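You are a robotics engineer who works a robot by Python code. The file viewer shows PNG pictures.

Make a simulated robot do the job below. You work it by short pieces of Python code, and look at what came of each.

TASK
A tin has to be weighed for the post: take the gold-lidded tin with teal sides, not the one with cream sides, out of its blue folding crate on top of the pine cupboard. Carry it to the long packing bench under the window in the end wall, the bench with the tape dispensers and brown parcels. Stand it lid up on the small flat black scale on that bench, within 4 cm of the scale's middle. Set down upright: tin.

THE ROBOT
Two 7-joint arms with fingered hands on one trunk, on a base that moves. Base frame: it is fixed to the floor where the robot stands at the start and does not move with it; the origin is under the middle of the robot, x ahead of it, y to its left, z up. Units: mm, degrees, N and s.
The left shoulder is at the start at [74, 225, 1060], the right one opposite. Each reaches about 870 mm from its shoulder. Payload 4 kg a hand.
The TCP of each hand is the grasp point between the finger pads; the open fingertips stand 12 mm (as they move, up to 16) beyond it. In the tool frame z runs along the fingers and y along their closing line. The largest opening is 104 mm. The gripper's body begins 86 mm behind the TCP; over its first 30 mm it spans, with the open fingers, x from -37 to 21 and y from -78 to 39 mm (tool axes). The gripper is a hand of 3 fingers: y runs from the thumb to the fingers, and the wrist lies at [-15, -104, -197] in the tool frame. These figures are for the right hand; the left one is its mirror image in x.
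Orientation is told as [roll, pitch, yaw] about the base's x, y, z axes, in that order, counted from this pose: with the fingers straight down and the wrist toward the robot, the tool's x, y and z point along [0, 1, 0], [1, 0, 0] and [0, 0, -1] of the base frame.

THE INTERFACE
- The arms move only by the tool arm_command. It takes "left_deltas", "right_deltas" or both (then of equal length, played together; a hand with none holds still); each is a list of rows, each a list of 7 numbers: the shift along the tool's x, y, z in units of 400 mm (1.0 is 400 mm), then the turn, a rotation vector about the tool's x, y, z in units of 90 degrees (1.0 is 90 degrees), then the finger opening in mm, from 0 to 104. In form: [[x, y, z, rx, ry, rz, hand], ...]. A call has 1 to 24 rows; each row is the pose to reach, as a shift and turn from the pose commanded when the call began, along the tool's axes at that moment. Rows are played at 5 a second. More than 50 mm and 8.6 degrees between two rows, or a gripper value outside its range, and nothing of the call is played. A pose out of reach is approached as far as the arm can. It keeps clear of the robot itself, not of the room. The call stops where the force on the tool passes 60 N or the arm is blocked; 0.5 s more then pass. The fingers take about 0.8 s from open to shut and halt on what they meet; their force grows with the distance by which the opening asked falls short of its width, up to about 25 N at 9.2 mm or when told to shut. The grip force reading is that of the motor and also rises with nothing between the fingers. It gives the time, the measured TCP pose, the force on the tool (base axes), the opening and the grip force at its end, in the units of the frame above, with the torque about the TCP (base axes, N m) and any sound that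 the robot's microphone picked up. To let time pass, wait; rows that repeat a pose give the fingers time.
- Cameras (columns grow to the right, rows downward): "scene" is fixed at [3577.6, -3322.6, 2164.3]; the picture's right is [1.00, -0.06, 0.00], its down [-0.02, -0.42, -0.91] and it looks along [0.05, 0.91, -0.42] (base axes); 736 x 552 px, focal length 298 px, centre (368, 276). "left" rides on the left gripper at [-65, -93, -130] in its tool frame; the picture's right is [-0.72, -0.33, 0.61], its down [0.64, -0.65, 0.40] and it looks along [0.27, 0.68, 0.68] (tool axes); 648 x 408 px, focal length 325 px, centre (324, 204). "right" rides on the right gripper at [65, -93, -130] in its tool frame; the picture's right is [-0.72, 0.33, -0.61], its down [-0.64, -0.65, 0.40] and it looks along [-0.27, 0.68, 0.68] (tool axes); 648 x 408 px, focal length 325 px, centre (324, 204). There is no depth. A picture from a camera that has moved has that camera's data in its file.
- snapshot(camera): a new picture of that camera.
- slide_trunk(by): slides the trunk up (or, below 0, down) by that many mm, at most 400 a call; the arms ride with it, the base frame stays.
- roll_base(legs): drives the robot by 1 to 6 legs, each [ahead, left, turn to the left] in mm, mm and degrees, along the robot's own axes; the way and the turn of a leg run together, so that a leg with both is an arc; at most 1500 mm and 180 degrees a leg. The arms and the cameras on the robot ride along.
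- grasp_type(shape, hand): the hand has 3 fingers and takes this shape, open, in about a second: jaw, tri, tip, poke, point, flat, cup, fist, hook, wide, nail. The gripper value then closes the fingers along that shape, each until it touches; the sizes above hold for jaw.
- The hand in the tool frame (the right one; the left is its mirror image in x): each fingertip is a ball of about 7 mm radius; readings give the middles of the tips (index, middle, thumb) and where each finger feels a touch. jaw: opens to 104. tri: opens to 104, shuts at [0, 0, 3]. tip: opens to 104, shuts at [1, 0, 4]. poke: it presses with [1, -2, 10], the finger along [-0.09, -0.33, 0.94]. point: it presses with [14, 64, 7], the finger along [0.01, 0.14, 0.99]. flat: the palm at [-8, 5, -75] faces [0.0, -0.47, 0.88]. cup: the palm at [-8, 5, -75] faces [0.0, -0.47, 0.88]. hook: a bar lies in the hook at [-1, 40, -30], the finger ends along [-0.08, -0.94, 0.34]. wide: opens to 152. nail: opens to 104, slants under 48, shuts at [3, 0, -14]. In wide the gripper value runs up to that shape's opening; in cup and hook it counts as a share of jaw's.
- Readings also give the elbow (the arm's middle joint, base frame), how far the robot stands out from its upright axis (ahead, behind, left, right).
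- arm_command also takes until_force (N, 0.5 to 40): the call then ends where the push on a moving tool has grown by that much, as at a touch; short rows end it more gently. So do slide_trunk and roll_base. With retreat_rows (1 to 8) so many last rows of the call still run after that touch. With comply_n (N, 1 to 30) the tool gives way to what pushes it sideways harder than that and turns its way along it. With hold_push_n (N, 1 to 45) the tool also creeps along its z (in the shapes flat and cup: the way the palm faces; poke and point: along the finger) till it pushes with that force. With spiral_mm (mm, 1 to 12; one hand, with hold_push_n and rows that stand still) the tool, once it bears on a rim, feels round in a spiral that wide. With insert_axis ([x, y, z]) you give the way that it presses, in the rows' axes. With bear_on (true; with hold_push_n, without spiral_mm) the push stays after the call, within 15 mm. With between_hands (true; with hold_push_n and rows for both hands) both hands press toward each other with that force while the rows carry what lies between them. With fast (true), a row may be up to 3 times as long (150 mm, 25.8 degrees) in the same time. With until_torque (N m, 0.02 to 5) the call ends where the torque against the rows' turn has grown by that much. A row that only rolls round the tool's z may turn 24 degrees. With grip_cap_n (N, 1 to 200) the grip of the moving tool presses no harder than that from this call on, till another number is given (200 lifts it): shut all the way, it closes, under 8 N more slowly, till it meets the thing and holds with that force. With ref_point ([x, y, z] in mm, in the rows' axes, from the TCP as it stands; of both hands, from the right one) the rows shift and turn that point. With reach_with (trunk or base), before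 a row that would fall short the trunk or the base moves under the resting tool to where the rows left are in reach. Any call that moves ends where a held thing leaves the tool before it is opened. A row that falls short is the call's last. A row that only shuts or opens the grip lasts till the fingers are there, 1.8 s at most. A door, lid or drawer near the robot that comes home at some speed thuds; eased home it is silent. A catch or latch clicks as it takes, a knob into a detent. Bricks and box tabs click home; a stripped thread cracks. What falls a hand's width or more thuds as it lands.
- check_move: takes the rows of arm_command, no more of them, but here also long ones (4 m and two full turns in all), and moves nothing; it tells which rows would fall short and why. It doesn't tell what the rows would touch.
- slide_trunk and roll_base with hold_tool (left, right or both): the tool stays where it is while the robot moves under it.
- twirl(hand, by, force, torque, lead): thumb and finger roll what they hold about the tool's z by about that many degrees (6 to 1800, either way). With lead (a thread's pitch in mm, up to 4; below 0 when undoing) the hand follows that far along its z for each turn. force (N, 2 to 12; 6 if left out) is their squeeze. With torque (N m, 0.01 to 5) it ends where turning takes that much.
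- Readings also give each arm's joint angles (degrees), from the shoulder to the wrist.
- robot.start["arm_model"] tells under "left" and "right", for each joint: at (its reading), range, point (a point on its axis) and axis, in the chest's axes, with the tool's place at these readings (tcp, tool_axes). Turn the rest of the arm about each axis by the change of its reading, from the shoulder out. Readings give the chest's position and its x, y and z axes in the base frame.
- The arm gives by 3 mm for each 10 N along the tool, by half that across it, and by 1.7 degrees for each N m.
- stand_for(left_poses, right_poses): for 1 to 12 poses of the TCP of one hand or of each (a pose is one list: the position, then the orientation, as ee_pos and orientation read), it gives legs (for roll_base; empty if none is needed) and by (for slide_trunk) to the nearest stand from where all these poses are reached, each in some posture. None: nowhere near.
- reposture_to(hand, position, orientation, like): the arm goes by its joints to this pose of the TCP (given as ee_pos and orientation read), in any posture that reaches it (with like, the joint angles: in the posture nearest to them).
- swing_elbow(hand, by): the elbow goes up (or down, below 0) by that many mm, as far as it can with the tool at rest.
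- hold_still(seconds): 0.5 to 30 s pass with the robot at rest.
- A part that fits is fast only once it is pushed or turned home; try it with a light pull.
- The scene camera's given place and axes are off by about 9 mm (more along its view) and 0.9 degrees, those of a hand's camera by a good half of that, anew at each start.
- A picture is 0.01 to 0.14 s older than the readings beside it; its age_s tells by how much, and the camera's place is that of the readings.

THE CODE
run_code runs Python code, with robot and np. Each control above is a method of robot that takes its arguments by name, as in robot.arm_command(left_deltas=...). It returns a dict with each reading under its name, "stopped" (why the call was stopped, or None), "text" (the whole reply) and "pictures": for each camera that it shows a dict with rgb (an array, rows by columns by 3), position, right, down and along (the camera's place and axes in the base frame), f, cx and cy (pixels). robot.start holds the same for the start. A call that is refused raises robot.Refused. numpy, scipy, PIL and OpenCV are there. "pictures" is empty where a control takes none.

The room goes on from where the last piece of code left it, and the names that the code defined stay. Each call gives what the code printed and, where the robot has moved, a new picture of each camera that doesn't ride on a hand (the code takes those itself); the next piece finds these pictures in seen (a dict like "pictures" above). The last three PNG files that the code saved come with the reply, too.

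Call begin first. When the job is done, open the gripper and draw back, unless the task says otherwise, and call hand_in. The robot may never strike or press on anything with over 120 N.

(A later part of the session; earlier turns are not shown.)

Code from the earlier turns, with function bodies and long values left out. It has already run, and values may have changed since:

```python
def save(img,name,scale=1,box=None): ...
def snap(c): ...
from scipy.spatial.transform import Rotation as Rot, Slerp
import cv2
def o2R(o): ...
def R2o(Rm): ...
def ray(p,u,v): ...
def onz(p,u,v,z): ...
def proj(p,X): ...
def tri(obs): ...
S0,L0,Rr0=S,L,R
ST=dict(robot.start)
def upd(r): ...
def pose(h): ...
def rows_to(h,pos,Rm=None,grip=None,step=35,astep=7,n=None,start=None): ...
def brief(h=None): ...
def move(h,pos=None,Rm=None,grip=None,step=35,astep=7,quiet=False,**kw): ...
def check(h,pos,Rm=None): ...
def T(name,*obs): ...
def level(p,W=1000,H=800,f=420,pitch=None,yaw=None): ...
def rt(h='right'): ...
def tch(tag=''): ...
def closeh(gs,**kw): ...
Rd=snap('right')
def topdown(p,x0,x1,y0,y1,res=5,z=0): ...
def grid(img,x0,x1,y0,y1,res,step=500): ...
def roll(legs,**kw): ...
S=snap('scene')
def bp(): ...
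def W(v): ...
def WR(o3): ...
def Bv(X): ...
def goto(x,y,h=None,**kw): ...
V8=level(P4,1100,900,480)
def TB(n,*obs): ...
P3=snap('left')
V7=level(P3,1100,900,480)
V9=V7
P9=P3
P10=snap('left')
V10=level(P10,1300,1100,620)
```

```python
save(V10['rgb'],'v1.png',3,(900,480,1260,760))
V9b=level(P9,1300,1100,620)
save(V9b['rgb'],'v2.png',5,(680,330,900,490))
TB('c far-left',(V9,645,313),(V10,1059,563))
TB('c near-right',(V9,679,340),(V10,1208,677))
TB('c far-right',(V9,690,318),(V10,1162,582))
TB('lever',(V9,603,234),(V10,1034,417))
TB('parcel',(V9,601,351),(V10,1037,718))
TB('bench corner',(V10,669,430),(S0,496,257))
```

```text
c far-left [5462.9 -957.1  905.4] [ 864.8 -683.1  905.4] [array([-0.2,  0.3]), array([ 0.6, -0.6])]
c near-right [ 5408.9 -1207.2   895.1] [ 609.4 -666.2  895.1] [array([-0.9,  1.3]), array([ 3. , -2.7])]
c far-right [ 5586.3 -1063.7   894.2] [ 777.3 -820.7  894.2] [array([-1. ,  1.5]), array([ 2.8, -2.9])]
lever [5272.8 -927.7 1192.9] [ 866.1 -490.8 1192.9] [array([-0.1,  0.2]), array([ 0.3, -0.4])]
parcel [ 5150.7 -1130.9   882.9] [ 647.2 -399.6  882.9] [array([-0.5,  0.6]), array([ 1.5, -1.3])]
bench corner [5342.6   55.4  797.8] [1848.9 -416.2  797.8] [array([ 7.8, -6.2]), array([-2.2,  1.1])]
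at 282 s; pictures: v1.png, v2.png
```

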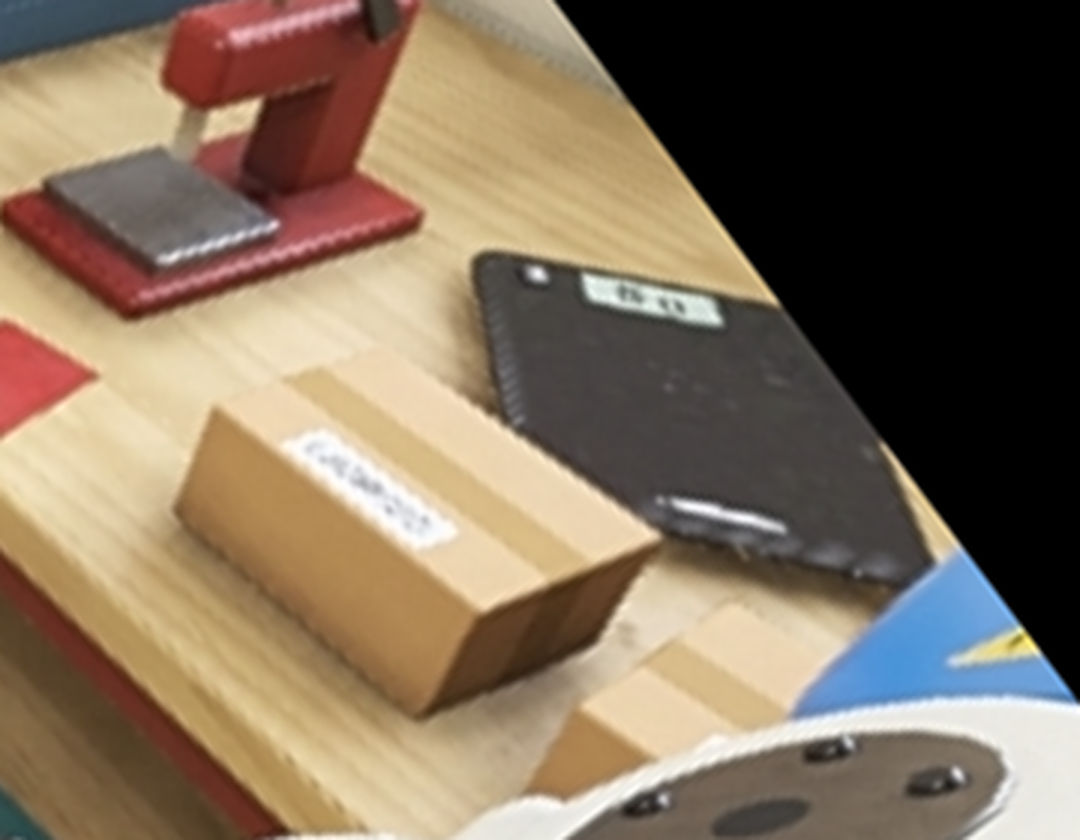

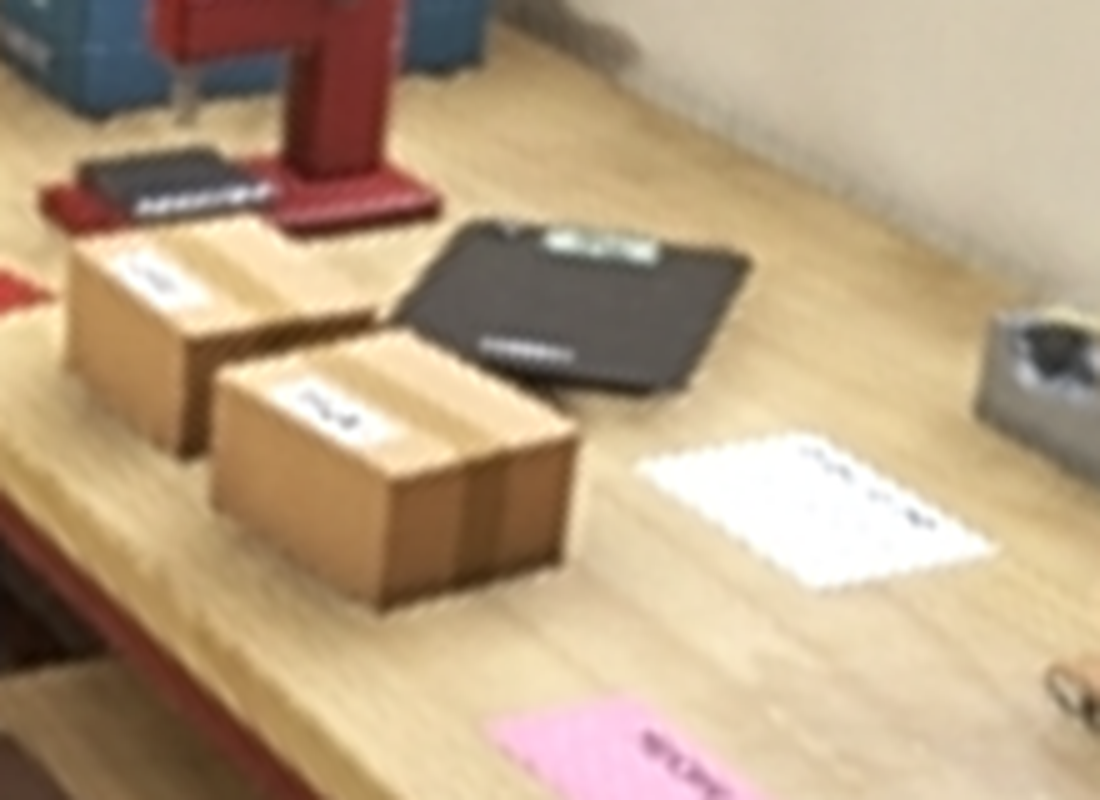

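```python
tgt=W([340,-660,1150]);RT=WR([-3,0,-35])
print(check('right',tgt,RT))
rows=rows_to('right',tgt,RT,n=24)
def moveseg(h,pos,Rm,step=12,astep=2.5,**kw):
    # one straight path in several calls
    p0,Ra=pose(h);d=np.linalg.norm(pos-p0);a=np.degrees(Rot.from_matrix(Ra.T@Rm).magnitude())
    n=int(np.ceil(max(d/step,a/astep)/24))
    sl=Slerp([0,1],Rot.from_matrix([Ra,Rm]))
    for i in range(1,n+1):
        r=move(h,p0+(pos-p0)*i/n,sl(i/n).as_matrix(),step=step*1.1,astep=astep*1.1,quiet=True,**kw)
        print(Bv(ST[h+'_ee_pos']),'elbow',Bv(ST[h+'_elbow']),ST[h+'_joint angles']);
        if h=='right':tch()
        if r['stopped']: break
    return r
mid=W([500,-300,1150])
print(check('right',mid,WR([-3,0,-10])))
r=moveseg('right',mid,WR([-3,0,-10]),step=16)
print(check('right',tgt,RT))
```

```text
right hand would fall short: row 5, 6, 7, 8, 9, 10 (row 5: joint 4, 6 at its end (1 is at the shoulder); short by 29.0 mm and 2.0 degrees; another posture of the arm reaches the last pose; with reach_with the robot looks for a place from which the rows are in reach)
right fingertips at the last pose, as now bent (base frame): [[5393.0, -1431.0, 1143.0], [5405.0, -1443.0, 1143.0], [5330.0, -1506.0, 1144.0]]
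every row is in reach
right fingertips at the last pose, as now bent (base frame): [[5041.0, -1212.0, 1143.0], [5057.0, -1217.0, 1144.0], [5016.0, -1306.0, 1145.0]]
[ 502.3 -297.8 1148.6] elbow [ 180.4 -519.1 1351.9] [73.3, 94.9, -61.8, 129.7, 70.5, -73.8, 67.0]
 z [5028.8, -1259.6, 1148.6] F [0.1, 0.2, -1.9] [0.4, 0.2, -1.3] w 88.6 14.2 tips [[6.3, 49.2, 5.3], [-11.0, 48.7, 5.1], [0.4, -48.5, 3.3]] ['right_touch: [[6.8, 44.5, -12.5], [-10.7, 45.5, 3.2], [0.7, -43.3, -9.0]]'] None
every row is in reach
right fingertips at the last pose, as now bent (base frame): [[5394.0, -1435.0, 1145.0], [5406.0, -1447.0, 1146.0], [5331.0, -1509.0, 1146.0]]
at 290 s; pictures: scene
```

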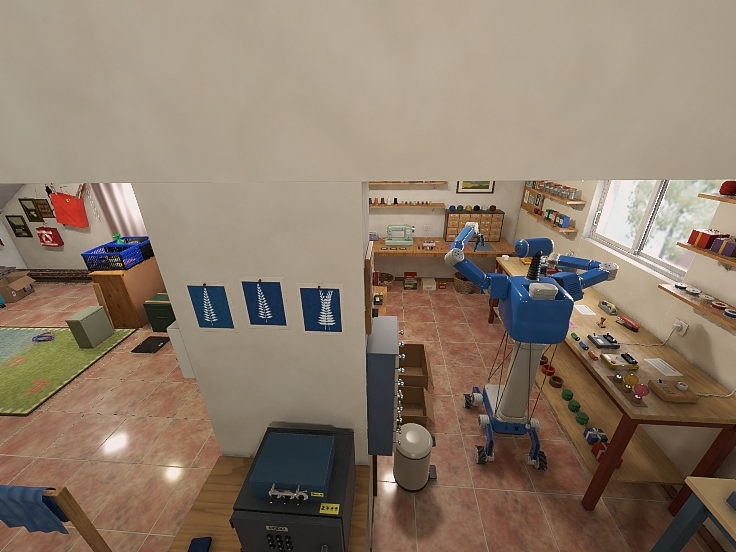

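```python
tgt=W([400,-660,1150]);RT=WR([-3,0,-35])
print(check('right',tgt,RT)); print(check('right',W([400,-670,975]),RT))
r=moveseg('right',tgt,RT,step=17)
print(check('left',W([520,120,1380]),WR([0,-5,-65])))
r=move('left',W([520,120,1380]),WR([0,-5,-65]))
P11=snap('left');V11=level(P11,1300,1100,620);save(V11['rgb'],'v2.png')
P12=snap('right');V12=level(P12,1300,1100,620);save(V12['rgb'],'v1.png')
```

```text
every row is in reach
right fingertips at the last pose, as now bent (base frame): [[5403.0, -1376.0, 1145.0], [5415.0, -1388.0, 1146.0], [5340.0, -1450.0, 1146.0]]
every row is in reach
right fingertips at the last pose, as now bent (base frame): [[5413.0, -1377.0, 971.0], [5426.0, -1389.0, 971.0], [5351.0, -1451.0, 971.0]]
[ 397.7 -660.  1150.1] elbow [  11.5 -502.2 1408.4] [61.6, 128.6, -77.5, 102.8, 91.9, -45.1, 32.5]
 z [5371.8, -1416.0, 1150.1] F [0.1, 0.2, -1.9] [-0.4, -0.4, -2.7] w 89.5 13.8 tips [[6.3, 49.2, 5.3], [-11.8, 48.8, 5.5], [-0.3, -48.9, 3.6]] ['right_touch: [[7.5, 45.5, -12.8], [-11.7, 45.0, 3.0], [1.0, -43.6, -10.2]]'] None
every row is in reach
left fingertips at the last pose, as now bent (base frame): [[4670.0, -1171.0, 1380.0], [4669.0, -1153.0, 1380.0], [4559.0, -1197.0, 1372.0]]
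left pos [4615.9, -1181.0, 1380.7] ori [-0.1, -4.9, 16.6] F [0.3, 0.0, 0.2] grip 97.6 0.1 elbow [4298.6, -1437.1, 1477.1] q [-46.2, 145.2, 74.3, 81.5, 150.1, -66.8, -31.3]
t 299.3 base [4660.9, -1713.0, 81.6] out [571.0, 332.0, 481.0, 714.0] trunk [-676.0, 264.0] stopped None
at 302 s; pictures: scene, v2.png, v1.png
```

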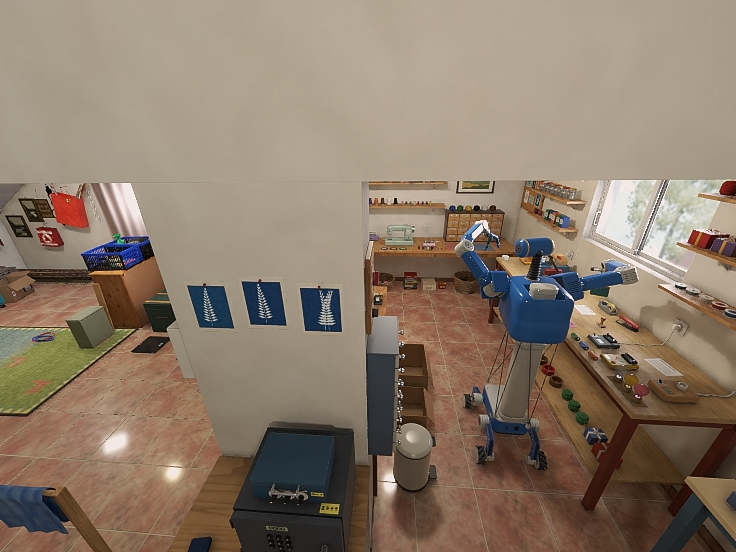

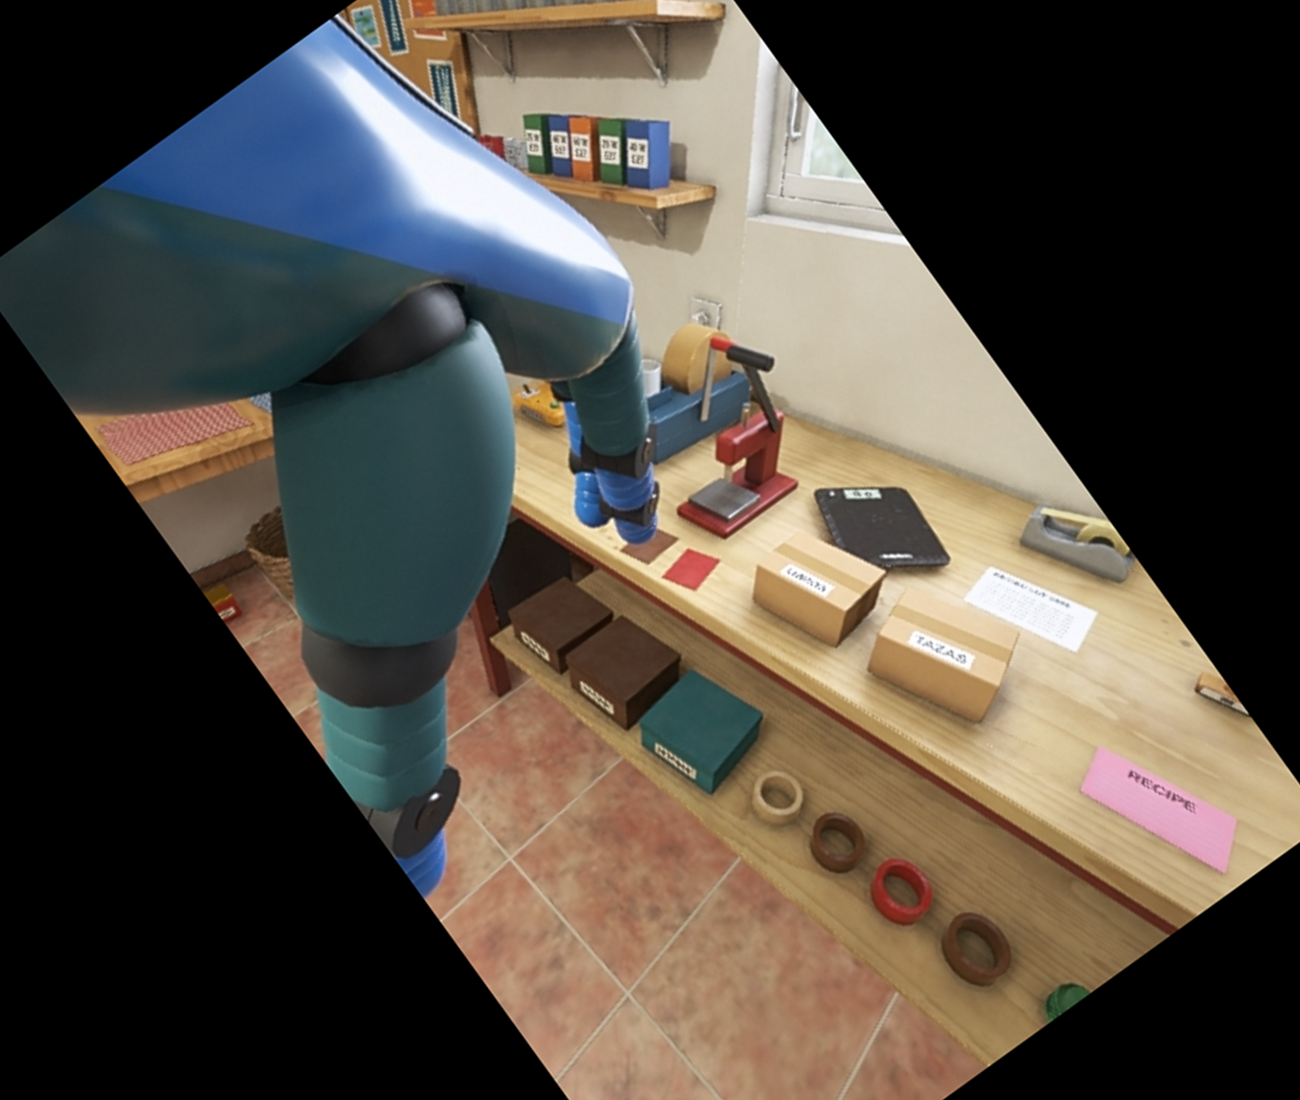

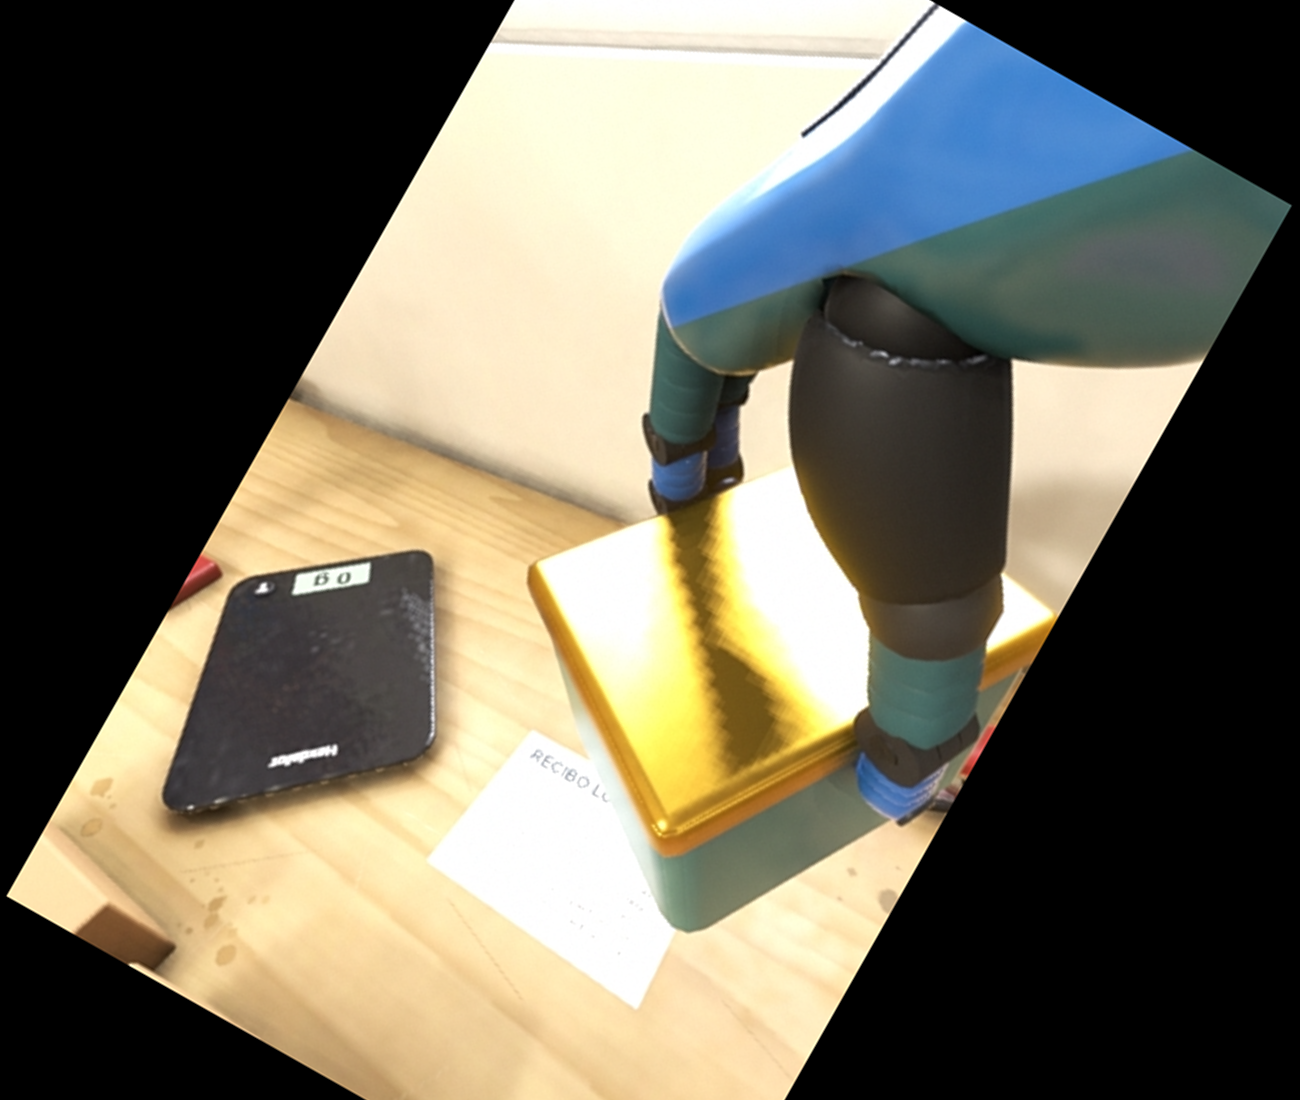

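```python
a=TB('FL',(V12,234,578),(V11,812,488))
b_=TB('FR',(V12,435,546),(V11,904,486))
c=TB('NR',(V12,432,756),(V11,952,563))
TB('display',(V12,332,579),(V11,863,494),(V10,1117,580))
TB('logo',(V12,303,756),(V11,896,557),(V10,1141,652))
TB('paper',(V12,427,860),(V11,965,598))
TB('lever',(V11,770,363),(V10,1034,417),(V9,603,234))
TB('lever base',(V11,777,428),(V10,1027,489))
for z in (895,905):
    cs=np.array([onz(V12,u,v,z) for u,v in ((234,578),(435,546),(432,756),(160,812))]);print(z,cs,cs.mean(0),np.linalg.norm(cs-np.roll(cs,1,0),axis=1))
print((a+c)/2,Bv((a+c)/2))
print('shelf edge',Bv(onz(V11,985,1065,200)),Bv(onz(V11,490,638,200)),'leg',Bv(onz(V11,497,697,0)))
```

```text
FL [5481.5 -942.3  893. ] [ 882.3 -699.2  893. ] [array([0.7, 1.6]), array([-0.1, -0.8])]
FR [ 5589.2 -1075.8   890.4] [ 766.  -825.2  890.4] [array([-0.1, -0.3]), array([0. , 0.1])]
NR [ 5406.5 -1211.    893.4] [ 605.5 -664.3  893.4] [array([-0.6, -1. ]), array([0.3, 0.5])]
display [ 5511.7 -1026.8   896.4] [ 803.1 -741.4  896.4] [array([0.5, 1.2]), array([ 0.1, -0.7]), array([-0.4, -0. ])]
logo [ 5370.9 -1135.4   895.5] [ 675.1 -618.   895.5] [array([1.8, 2.9]), array([ 0.3, -1.1]), array([-1.1, -0.5])]
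paper [ 5351.  -1247.2   882.6] [ 561.6 -614.7  882.6] [array([0.6, 0.9]), array([-0.3, -0.4])]
lever [5271.8 -928.1 1191.8] [ 865.7 -489.7 1191.8] [array([ 0.7, -2.1]), array([-0.2,  0.6]), array([-0.3,  0.6])]
lever base [5371.4 -906.7 1046.5] [ 901.5 -585.1 1046.5] [array([-0.,  0.]), array([ 0., -0.])]
895 [[ 5481.6  -942.6   895. ]
 [ 5584.9 -1080.4   895. ]
 [ 5405.4 -1212.8   895. ]
 [ 5308.5 -1078.7   895. ]] [ 5445.1 -1078.6   895. ] [220.3 172.3 223.1 165.5]
905 [[ 5475.7  -955.4   905. ]
 [ 5576.3 -1089.7   905. ]
 [ 5401.5 -1218.6   905. ]
 [ 5307.1 -1088.    905. ]] [ 5440.1 -1087.9   905. ] [214.5 167.8 217.2 161.2]
[ 5444.  -1076.7   893.2] [ 743.9 -681.7  893.2]
shelf edge [ 219.3 -397.2  200. ] [1620.4 -369.8  200. ] leg [1583.8 -332.6   -0. ]
at 302 s; pictures: none, as the robot has not moved
```

```python
SC=np.array([5445,-1078,894.])
roll([[330,0,0]])
RP=o2R([-3,0,40])
print(Bv(SC))
r=moveseg('right',SC+[0,0,170],RP,step=8,astep=1.5)
P11=snap('left');V13=level(P11,1300,1100,620);save(V13['rgb'],'v2.png')
P12=snap('right');V14=level(P12,1300,1100,620);save(V14['rgb'],'v1.png')
```

```text
base [4710.7, -1383.7, 81.6] out [571.0, 342.0, 481.0, 714.0] stopped None ['right_touch: [[7.9, 44.8, -13.4], [-10.3, 45.0, 3.2], [0.4, -43.6, -12.0]]'] 13.3 [0.0, 0.5, -2.3] t 306.4
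[ 409.7 -681.8  894. ]
[ 410.5 -680.3 1064.6] elbow [  46.  -519.4 1391.7] [57.8, 120.9, -85.5, 99.9, 79.1, -37.0, 49.3]
 z [5443.7, -1077.2, 1064.6] F [0.1, 0.2, -1.9] [-0.4, 0.8, -1.8] w 89.4 13.4 tips [[6.7, 50.0, 5.4], [-12.2, 49.0, 4.8], [-0.4, -47.6, 3.7]] ['right_touch: [[7.8, 45.4, -12.3], [-11.6, 45.9, 3.2], [0.7, -42.3, -11.2]]'] None
at 311 s; pictures: scene, v2.png, v1.png
```

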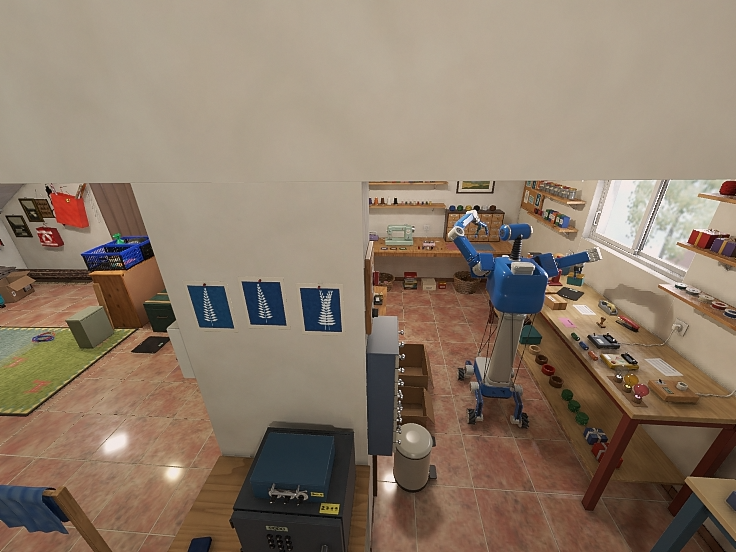

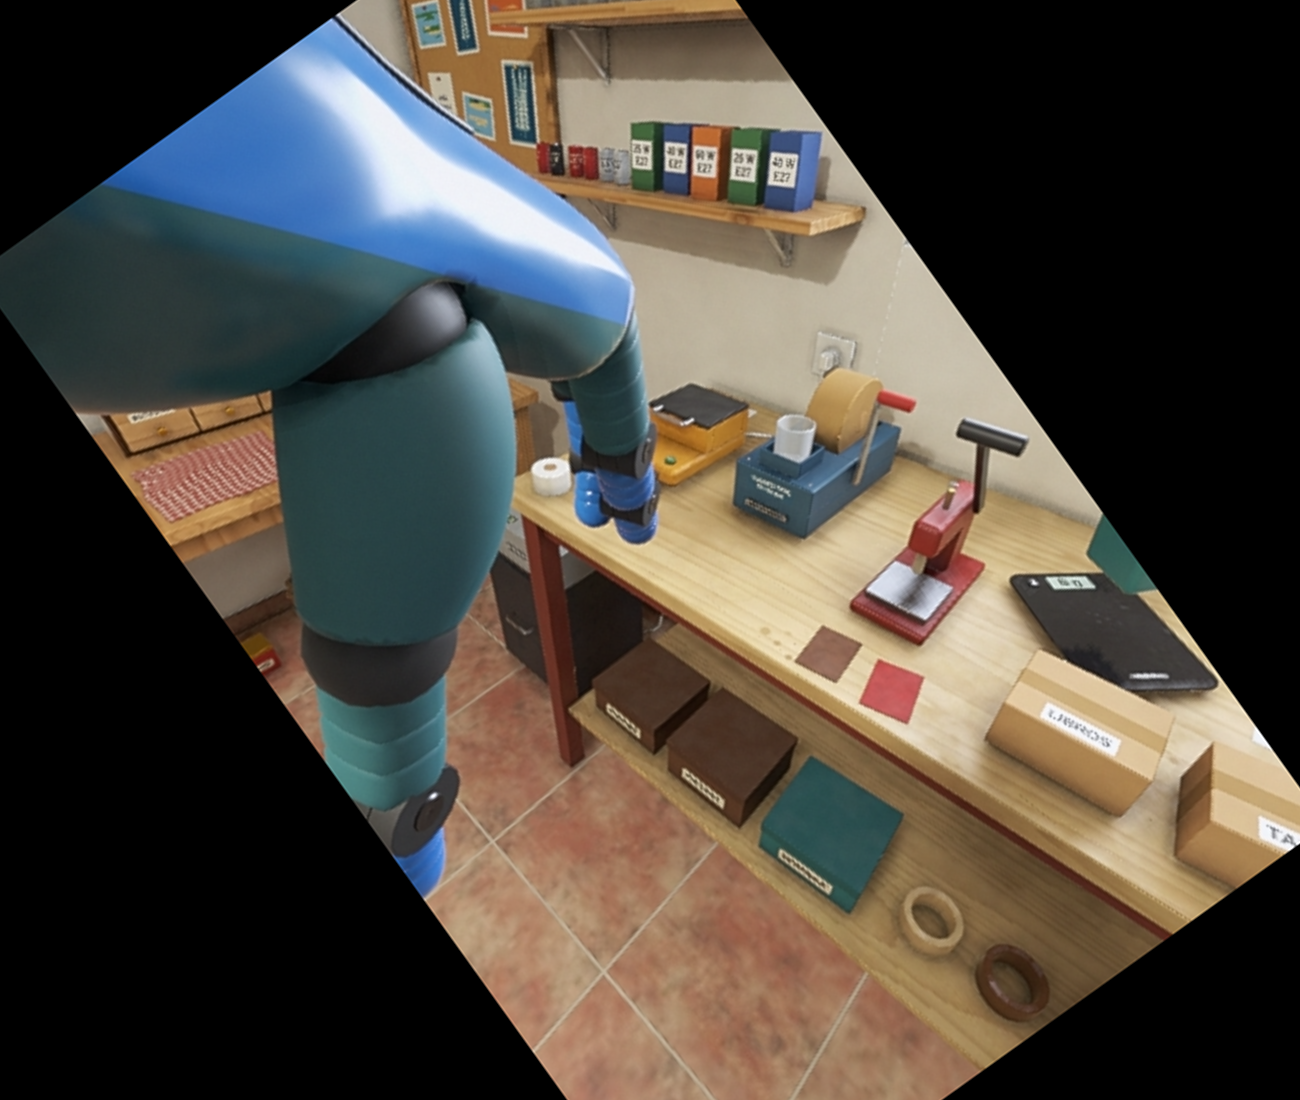

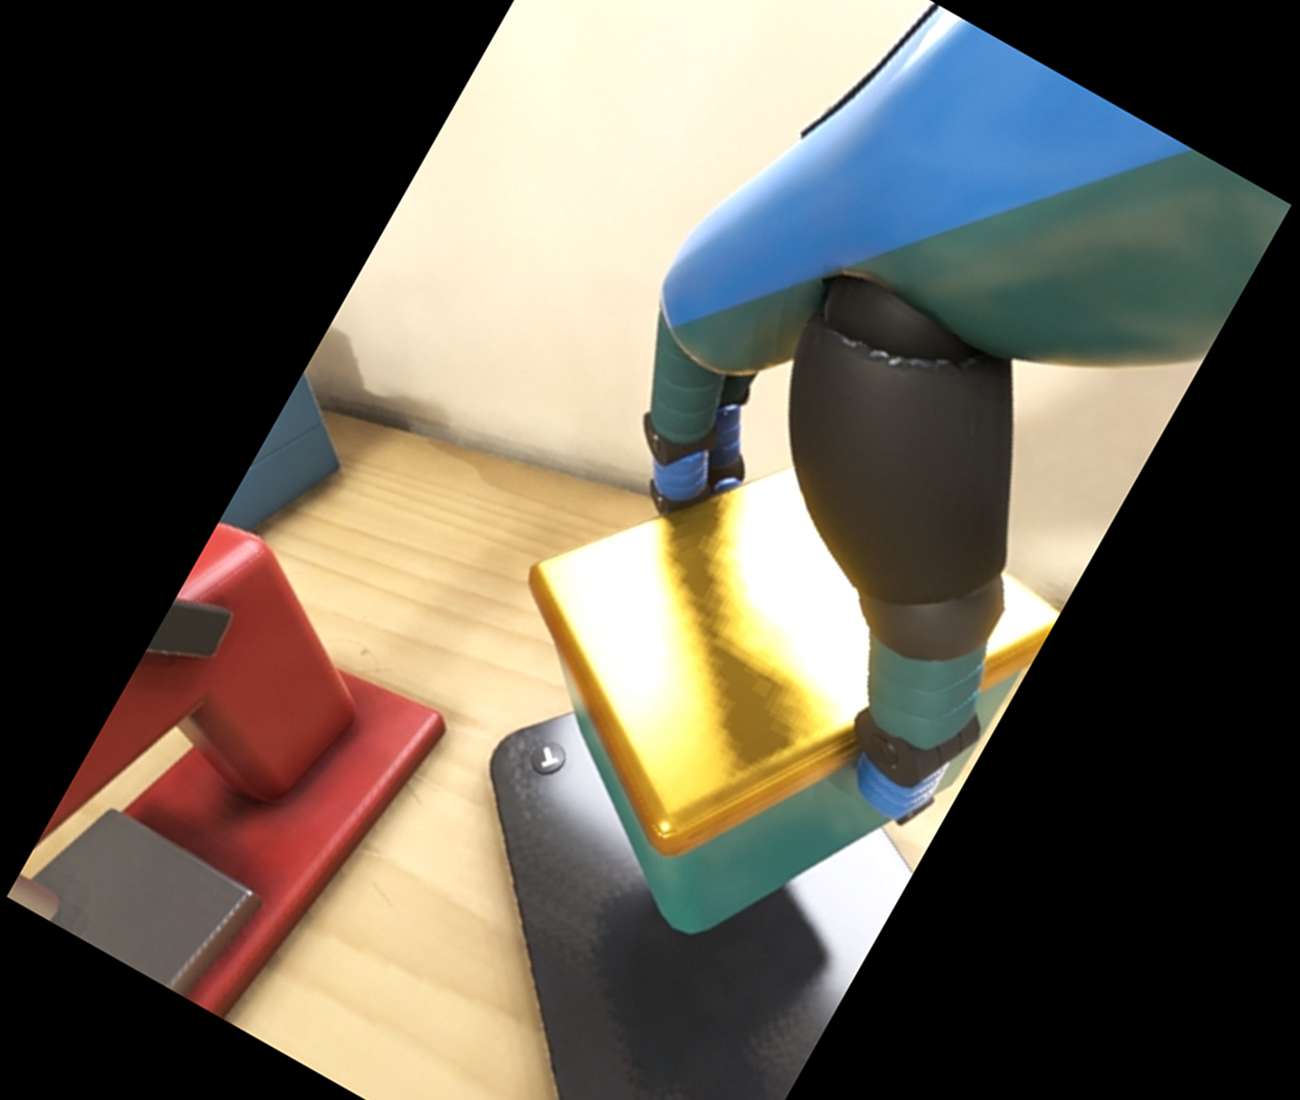

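```python
print(check('left',W([540,60,1330]),WR([0,-15,-95])))
r=move('left',W([540,60,1330]),WR([0,-15,-95]))
P15=snap('left')
p,Rm=pose('right')
d=p-[0,0,60]-P15['position']
V15=level(P15,900,900,1500,pitch=np.degrees(np.arctan2(d[2],np.hypot(d[0],d[1]))),yaw=np.degrees(np.arctan2(d[1],d[0])))
def box_overlay(V,c,Rm,dims,col=(255,0,0)):
    img=V['rgb'].copy()
    pts=[c+Rm@(np.array([sx,sy,sz])*np.array(dims)/2) for sx in(-1,1) for sy in(-1,1) for sz in(-1,1)]
    uv=[tuple(int(round(t)) for t in proj(V,q)) for q in pts]
    for i in range(8):
        for k in (1,2,4):
            if i^k>i: cv2.line(img,uv[i],uv[i^k],col,1)
    return img
Rz=Rot.from_euler('z',40,degrees=True).as_matrix()
save(box_overlay(V15,p+[0,0,12-45],Rz,(88,112,90)),'v2.png')
save(np.hstack([Rd['rgb'][100:408,120:460],P12['rgb'][100:408,120:460]]),'v1.png',2)
```

```text
left hand would fall short: row 1, 2, 3 (row 1: joint 2 at its end (1 is at the shoulder); short by 7.0 mm and 2.0 degrees; another posture of the arm reaches the last pose; with reach_with the robot looks for a place from which the rows are in reach)
left fingertips at the last pose, as now bent (base frame): [[4780.0, -860.0, 1340.0], [4787.0, -845.0, 1341.0], [4674.0, -829.0, 1313.0]]
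!! move left err 63.4 23.3 None
left pos [4679.6, -849.8, 1367.2] ori [-0.3, -7.8, 8.8] F [0.0, -0.1, 0.5] grip 97.6 0.0 elbow [4342.3, -1081.1, 1442.4] q [-61.5, 146.3, 92.3, 79.9, 144.9, -69.4, -35.2]
t 314.1 base [4710.7, -1383.7, 81.6] out [569.0, 342.0, 483.0, 740.0] trunk [-677.0, 263.0] stopped None
at 314 s; pictures: scene, v2.png, v1.png
```

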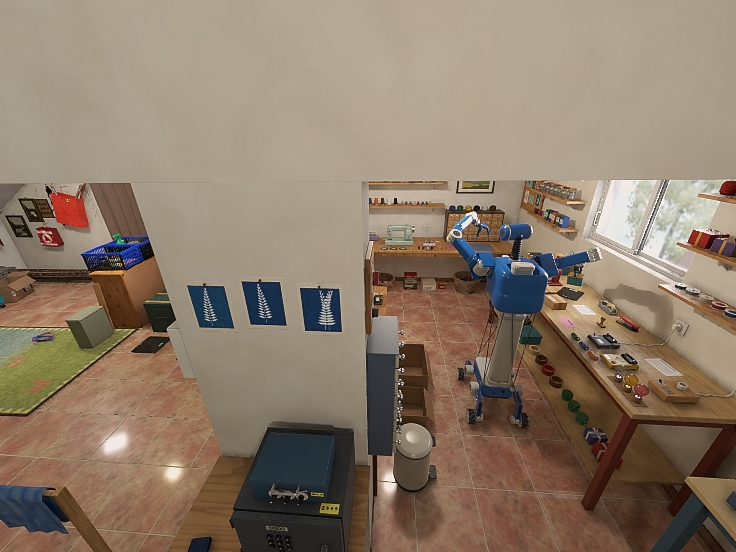

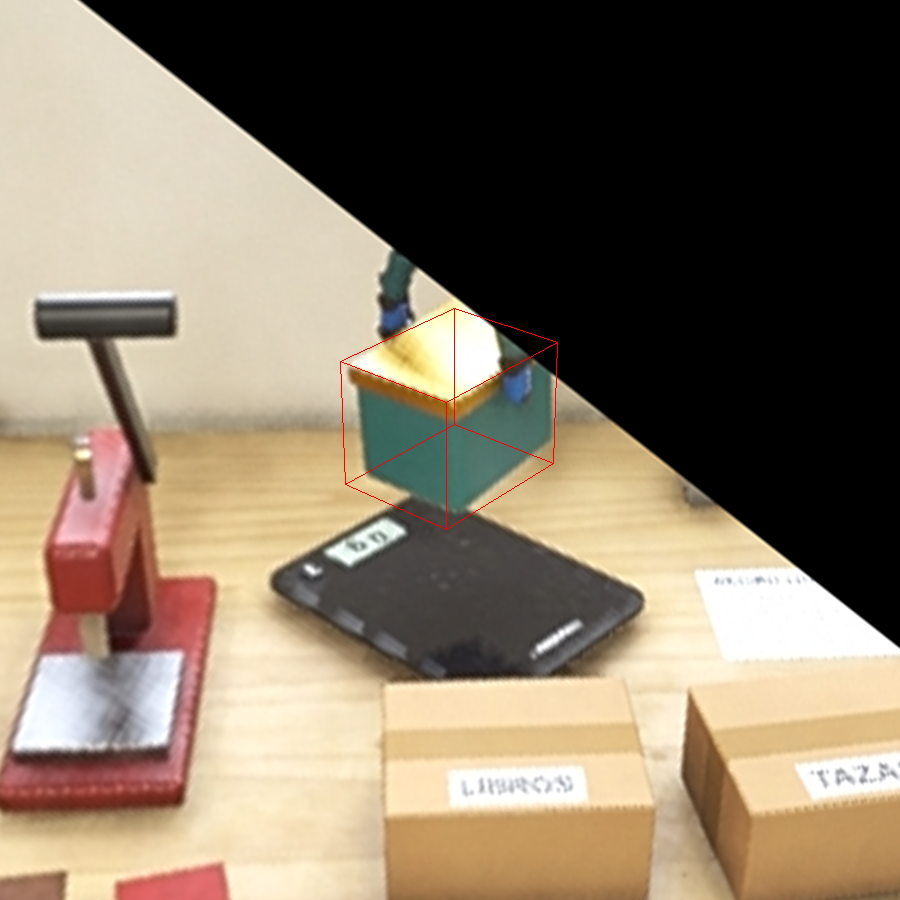

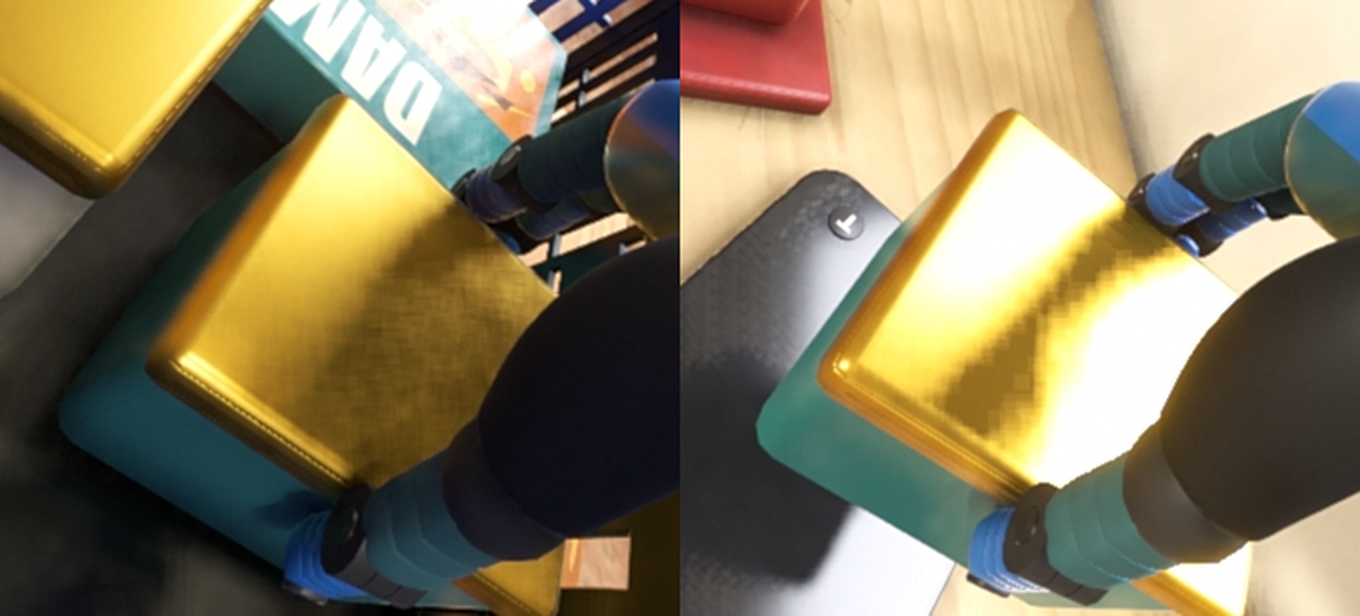

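```python
from scipy.optimize import least_squares
camT=dict(position=np.array([65,-93,-130.]),right=np.array([-0.72,0.33,-0.61]),down=np.array([-0.64,-0.65,0.40]),along=np.array([-0.27,0.68,0.68]),f=325.3,cx=324,cy=204)
u0=np.array([(337,95),(147,365),(58,420)])/2+[120,100]
u1=np.array([(327,108),(137,377),(76,432)])/2+[120,100]
Rg=o2R([-3,0,-6]);up=Rg.T@[0,0,1.]
def onplane(uv,h):
    o,d=ray(camT,*uv);return o+d*(h-o@up)/(d@up)
X0=np.array([onplane(u0[0],13),onplane(u0[1],9),onplane(u0[2],-74)]);print(X0)
def res(x):
    Rr=Rot.from_rotvec(x[:3],degrees=True).as_matrix()
    X=(X0-[0,0,-5])@Rr.T+[0,0,-5]+x[3:]
    return np.r_[(np.array([proj(camT,q) for q in X])-u1).ravel(),x[2]*0.5,x[3]*0.5,(x[4]-0.5)*1.0,(x[5]-3)*0.5,(x[0]-1)*0.3]
s=least_squares(res,np.zeros(6));print(s.x,s.fun)
Rr=Rot.from_rotvec(s.x[:3],degrees=True).as_matrix()
upT=Rr@up
print('tin up now (world)',np.degrees(Rm@upT)[:2])
# hand orientation which levels the tin
ax=np.cross(Rm@upT,[0,0,1.]);RP=Rot.from_rotvec(ax).as_matrix()@Rm
print(R2o(RP))
```

```text
[[ 51.5  34.8 -15.7]
 [ 49.3 -47.7 -11.6]
 [ 48.9 -41.5  71.5]]
[-1.1 -3.9 -0.2 -0.5  0.   2.7] [-0.3  0.1  0.2 -0.1  0.  -0.1 -0.1 -0.3 -0.5 -0.1 -0.6]
tin up now (world) [-3.6  2.2]
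[ 0.9  1.1 40.1]
at 314 s; pictures: none, as the robot has not moved
```

```python
RP=o2R([1,1,39])
r=move('right',SC+[0,0,110],RP,step=6,astep=1,quiet=True);tch()
r=move('right',SC+[0,0,66],RP,step=2,until_force=2,quiet=True);tch()
upd(robot.hold_still(seconds=1));tch()
def zoomL(name,c,f=1700):
    P=snap('left');d=c-P['position']
    V=level(P,900,800,f,pitch=np.degrees(np.arctan2(d[2],np.hypot(d[0],d[1]))),yaw=np.degrees(np.arctan2(d[1],d[0])))
    save(V['rgb'],name);return V
V16=zoomL('v2.png',SC+[0,0,40])
P17=snap('right');save(P17['rgb'],'v1.png',1.8)
```

```text
z [5445.6, -1078.1, 1002.7] F [0.1, 0.2, -1.9] [0.0, 0.5, -2.4] w 89.1 13.9 tips [[6.1, 50.8, 5.2], [-11.4, 49.1, 4.9], [1.6, -47.6, 3.8]] ['right_touch: [[6.7, 45.0, -12.3], [-11.4, 44.3, 2.7], [1.3, -43.1, -9.0]]'] None
!! move right err 14.4 0.4 stopped in row 18 (right hand): the force on the tool changed by as much as was asked; the commanded pose now lies on the row's line, as far along as the tool got
 z [5446.1, -1076.0, 974.2] F [0.1, 0.2, -1.9] [-0.4, 0.0, -1.7] w 87.5 13.9 tips [[4.5, 49.1, 5.1], [-11.1, 48.4, 5.1], [-0.1, -48.9, 4.3]] ['right_touch: [[5.7, 44.9, -13.3], [-11.4, 44.8, 3.0], [0.6, -43.7, -10.4]]'] stopped in row 18 (right hand): the force on the tool changed by as much as was asked; the commanded pose now lies on the row's line, as far along as the tool got
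 z [5446.0, -1076.1, 974.6] F [-0.26, -0.5, -0.96] [-0.9, -0.2, 0.0] w 90.8 14.1 tips [[4.6, 51.5, 4.3], [-11.1, 48.4, 5.1], [-0.2, -49.0, 4.3]] ['right_touch: [[5.6, 44.9, -12.7], [-10.7, 46.0, 1.7], [0.8, -43.1, -10.8]]'] None
at 325 s; pictures: scene, v2.png, v1.png
```

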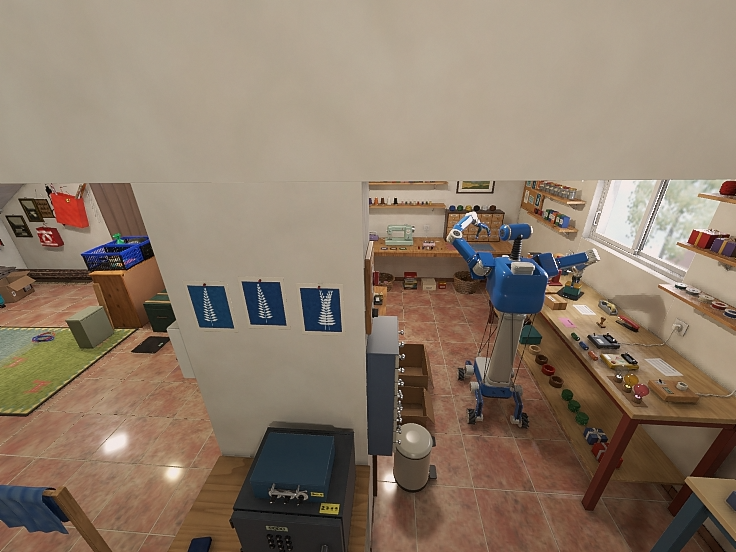

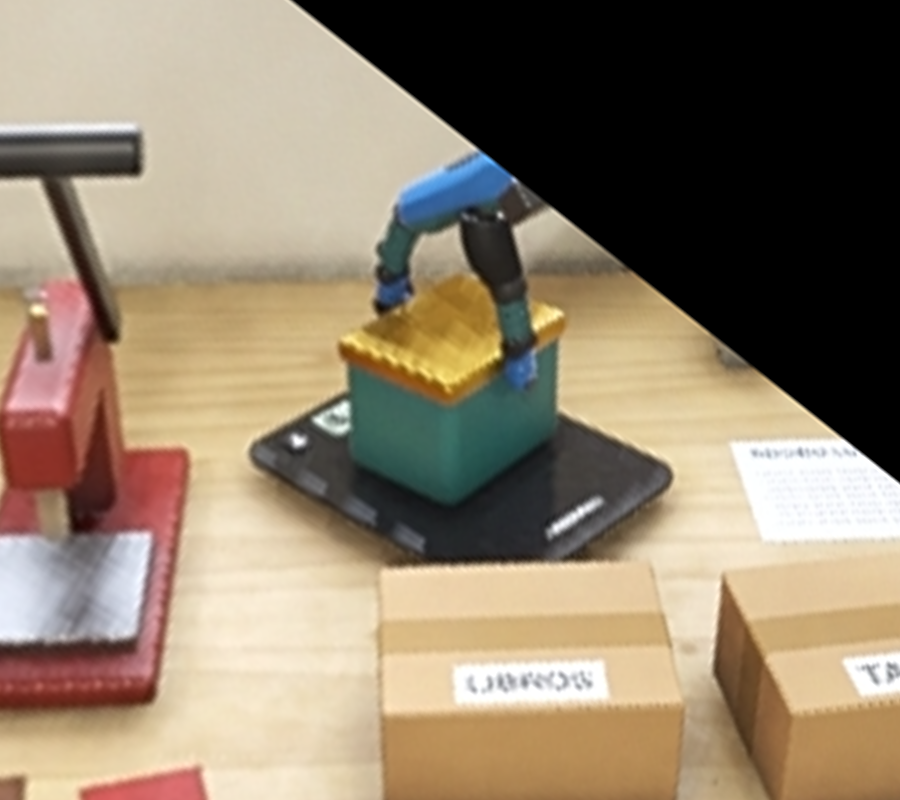

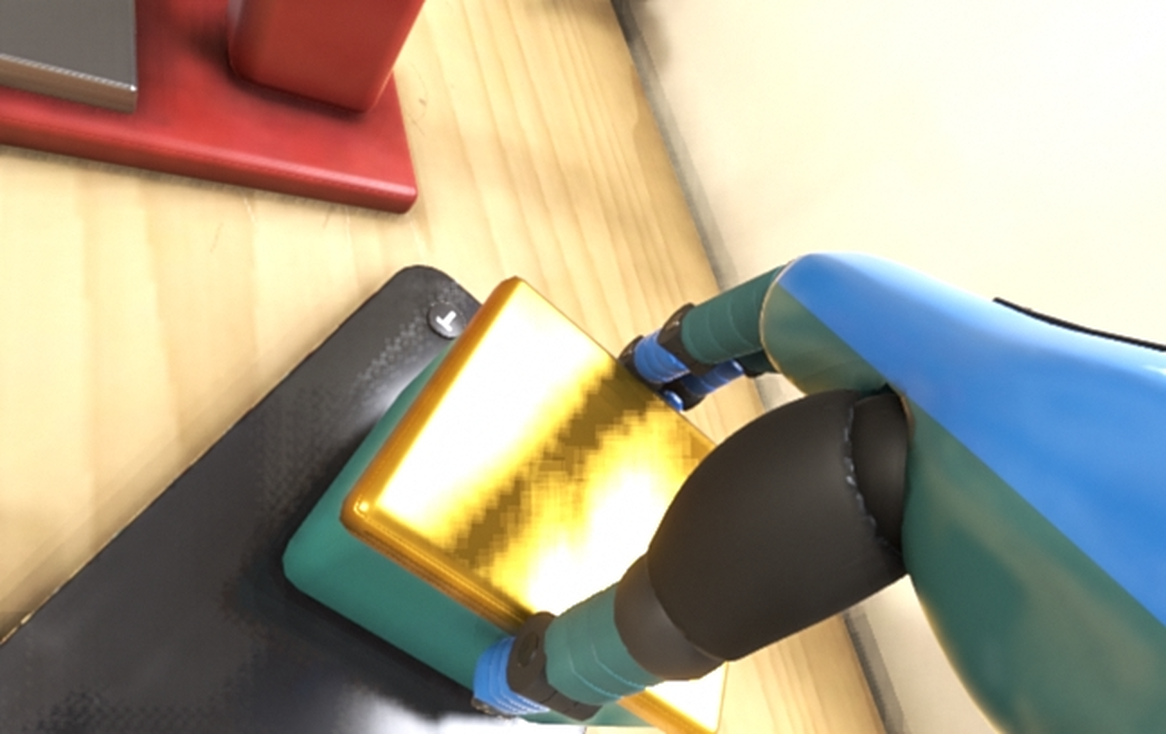

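```python
p,Rm=pose('right')
r=move('right',p+[0,0,-1.5],Rm,step=1,quiet=True);upd(robot.hold_still(seconds=0.6));tch()
closeh((80,86,90,94,98,104,104,104));tch('open')
p,Rm=pose('right')
r=move('right',p+[0,0,40],Rm,step=5,until_force=3,quiet=True);tch()
if not r['stopped']: r=move('right',p+[0,0,190],Rm,step=20,quiet=True);tch()
V18=zoomL('v2.png',SC+[0,0,40])
P19=snap('right');V19=level(P19,1300,1100,620);save(V19['rgb'],'v1.png')
```

```text
z [5446.0, -1076.3, 974.2] F [-0.37, -0.08, 1.24] [0.4, 0.0, 1.9] w 90.8 14.3 tips [[4.6, 51.5, 4.3], [-11.1, 48.4, 5.1], [-0.2, -49.0, 4.3]] ['right_touch: [[5.9, 45.1, -13.4], [-11.8, 45.1, 2.9], [0.7, -43.0, -11.3]]'] None
open z [5445.4, -1076.4, 971.9] F [0.0, 0.03, 0.82] [0.1, 0.6, 0.0] w 104.0 0.1 tips [[6.2, 59.0, 2.7], [-11.2, 59.5, 4.4], [-0.6, -60.8, 2.1]] ['right_touch: [[6.6, 44.9, -15.0], -, -]'] None
 z [5446.8, -1077.3, 1012.9] F [0.0, 0.03, 0.82] [0.5, 0.0, -0.2] w 101.2 0.0 tips [[5.5, 58.0, 3.5], [-11.2, 59.5, 4.4], [-0.6, -60.8, 2.1]] [] None
 z [5443.7, -1075.8, 1160.0] F [0.0, 0.03, 0.82] [-0.6, -0.1, -0.3] w 101.2 0.1 tips [[5.5, 58.0, 3.5], [-11.2, 59.5, 4.4], [-0.6, -60.8, 2.1]] [] None
at 338 s; pictures: scene, v2.png, v1.png
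```

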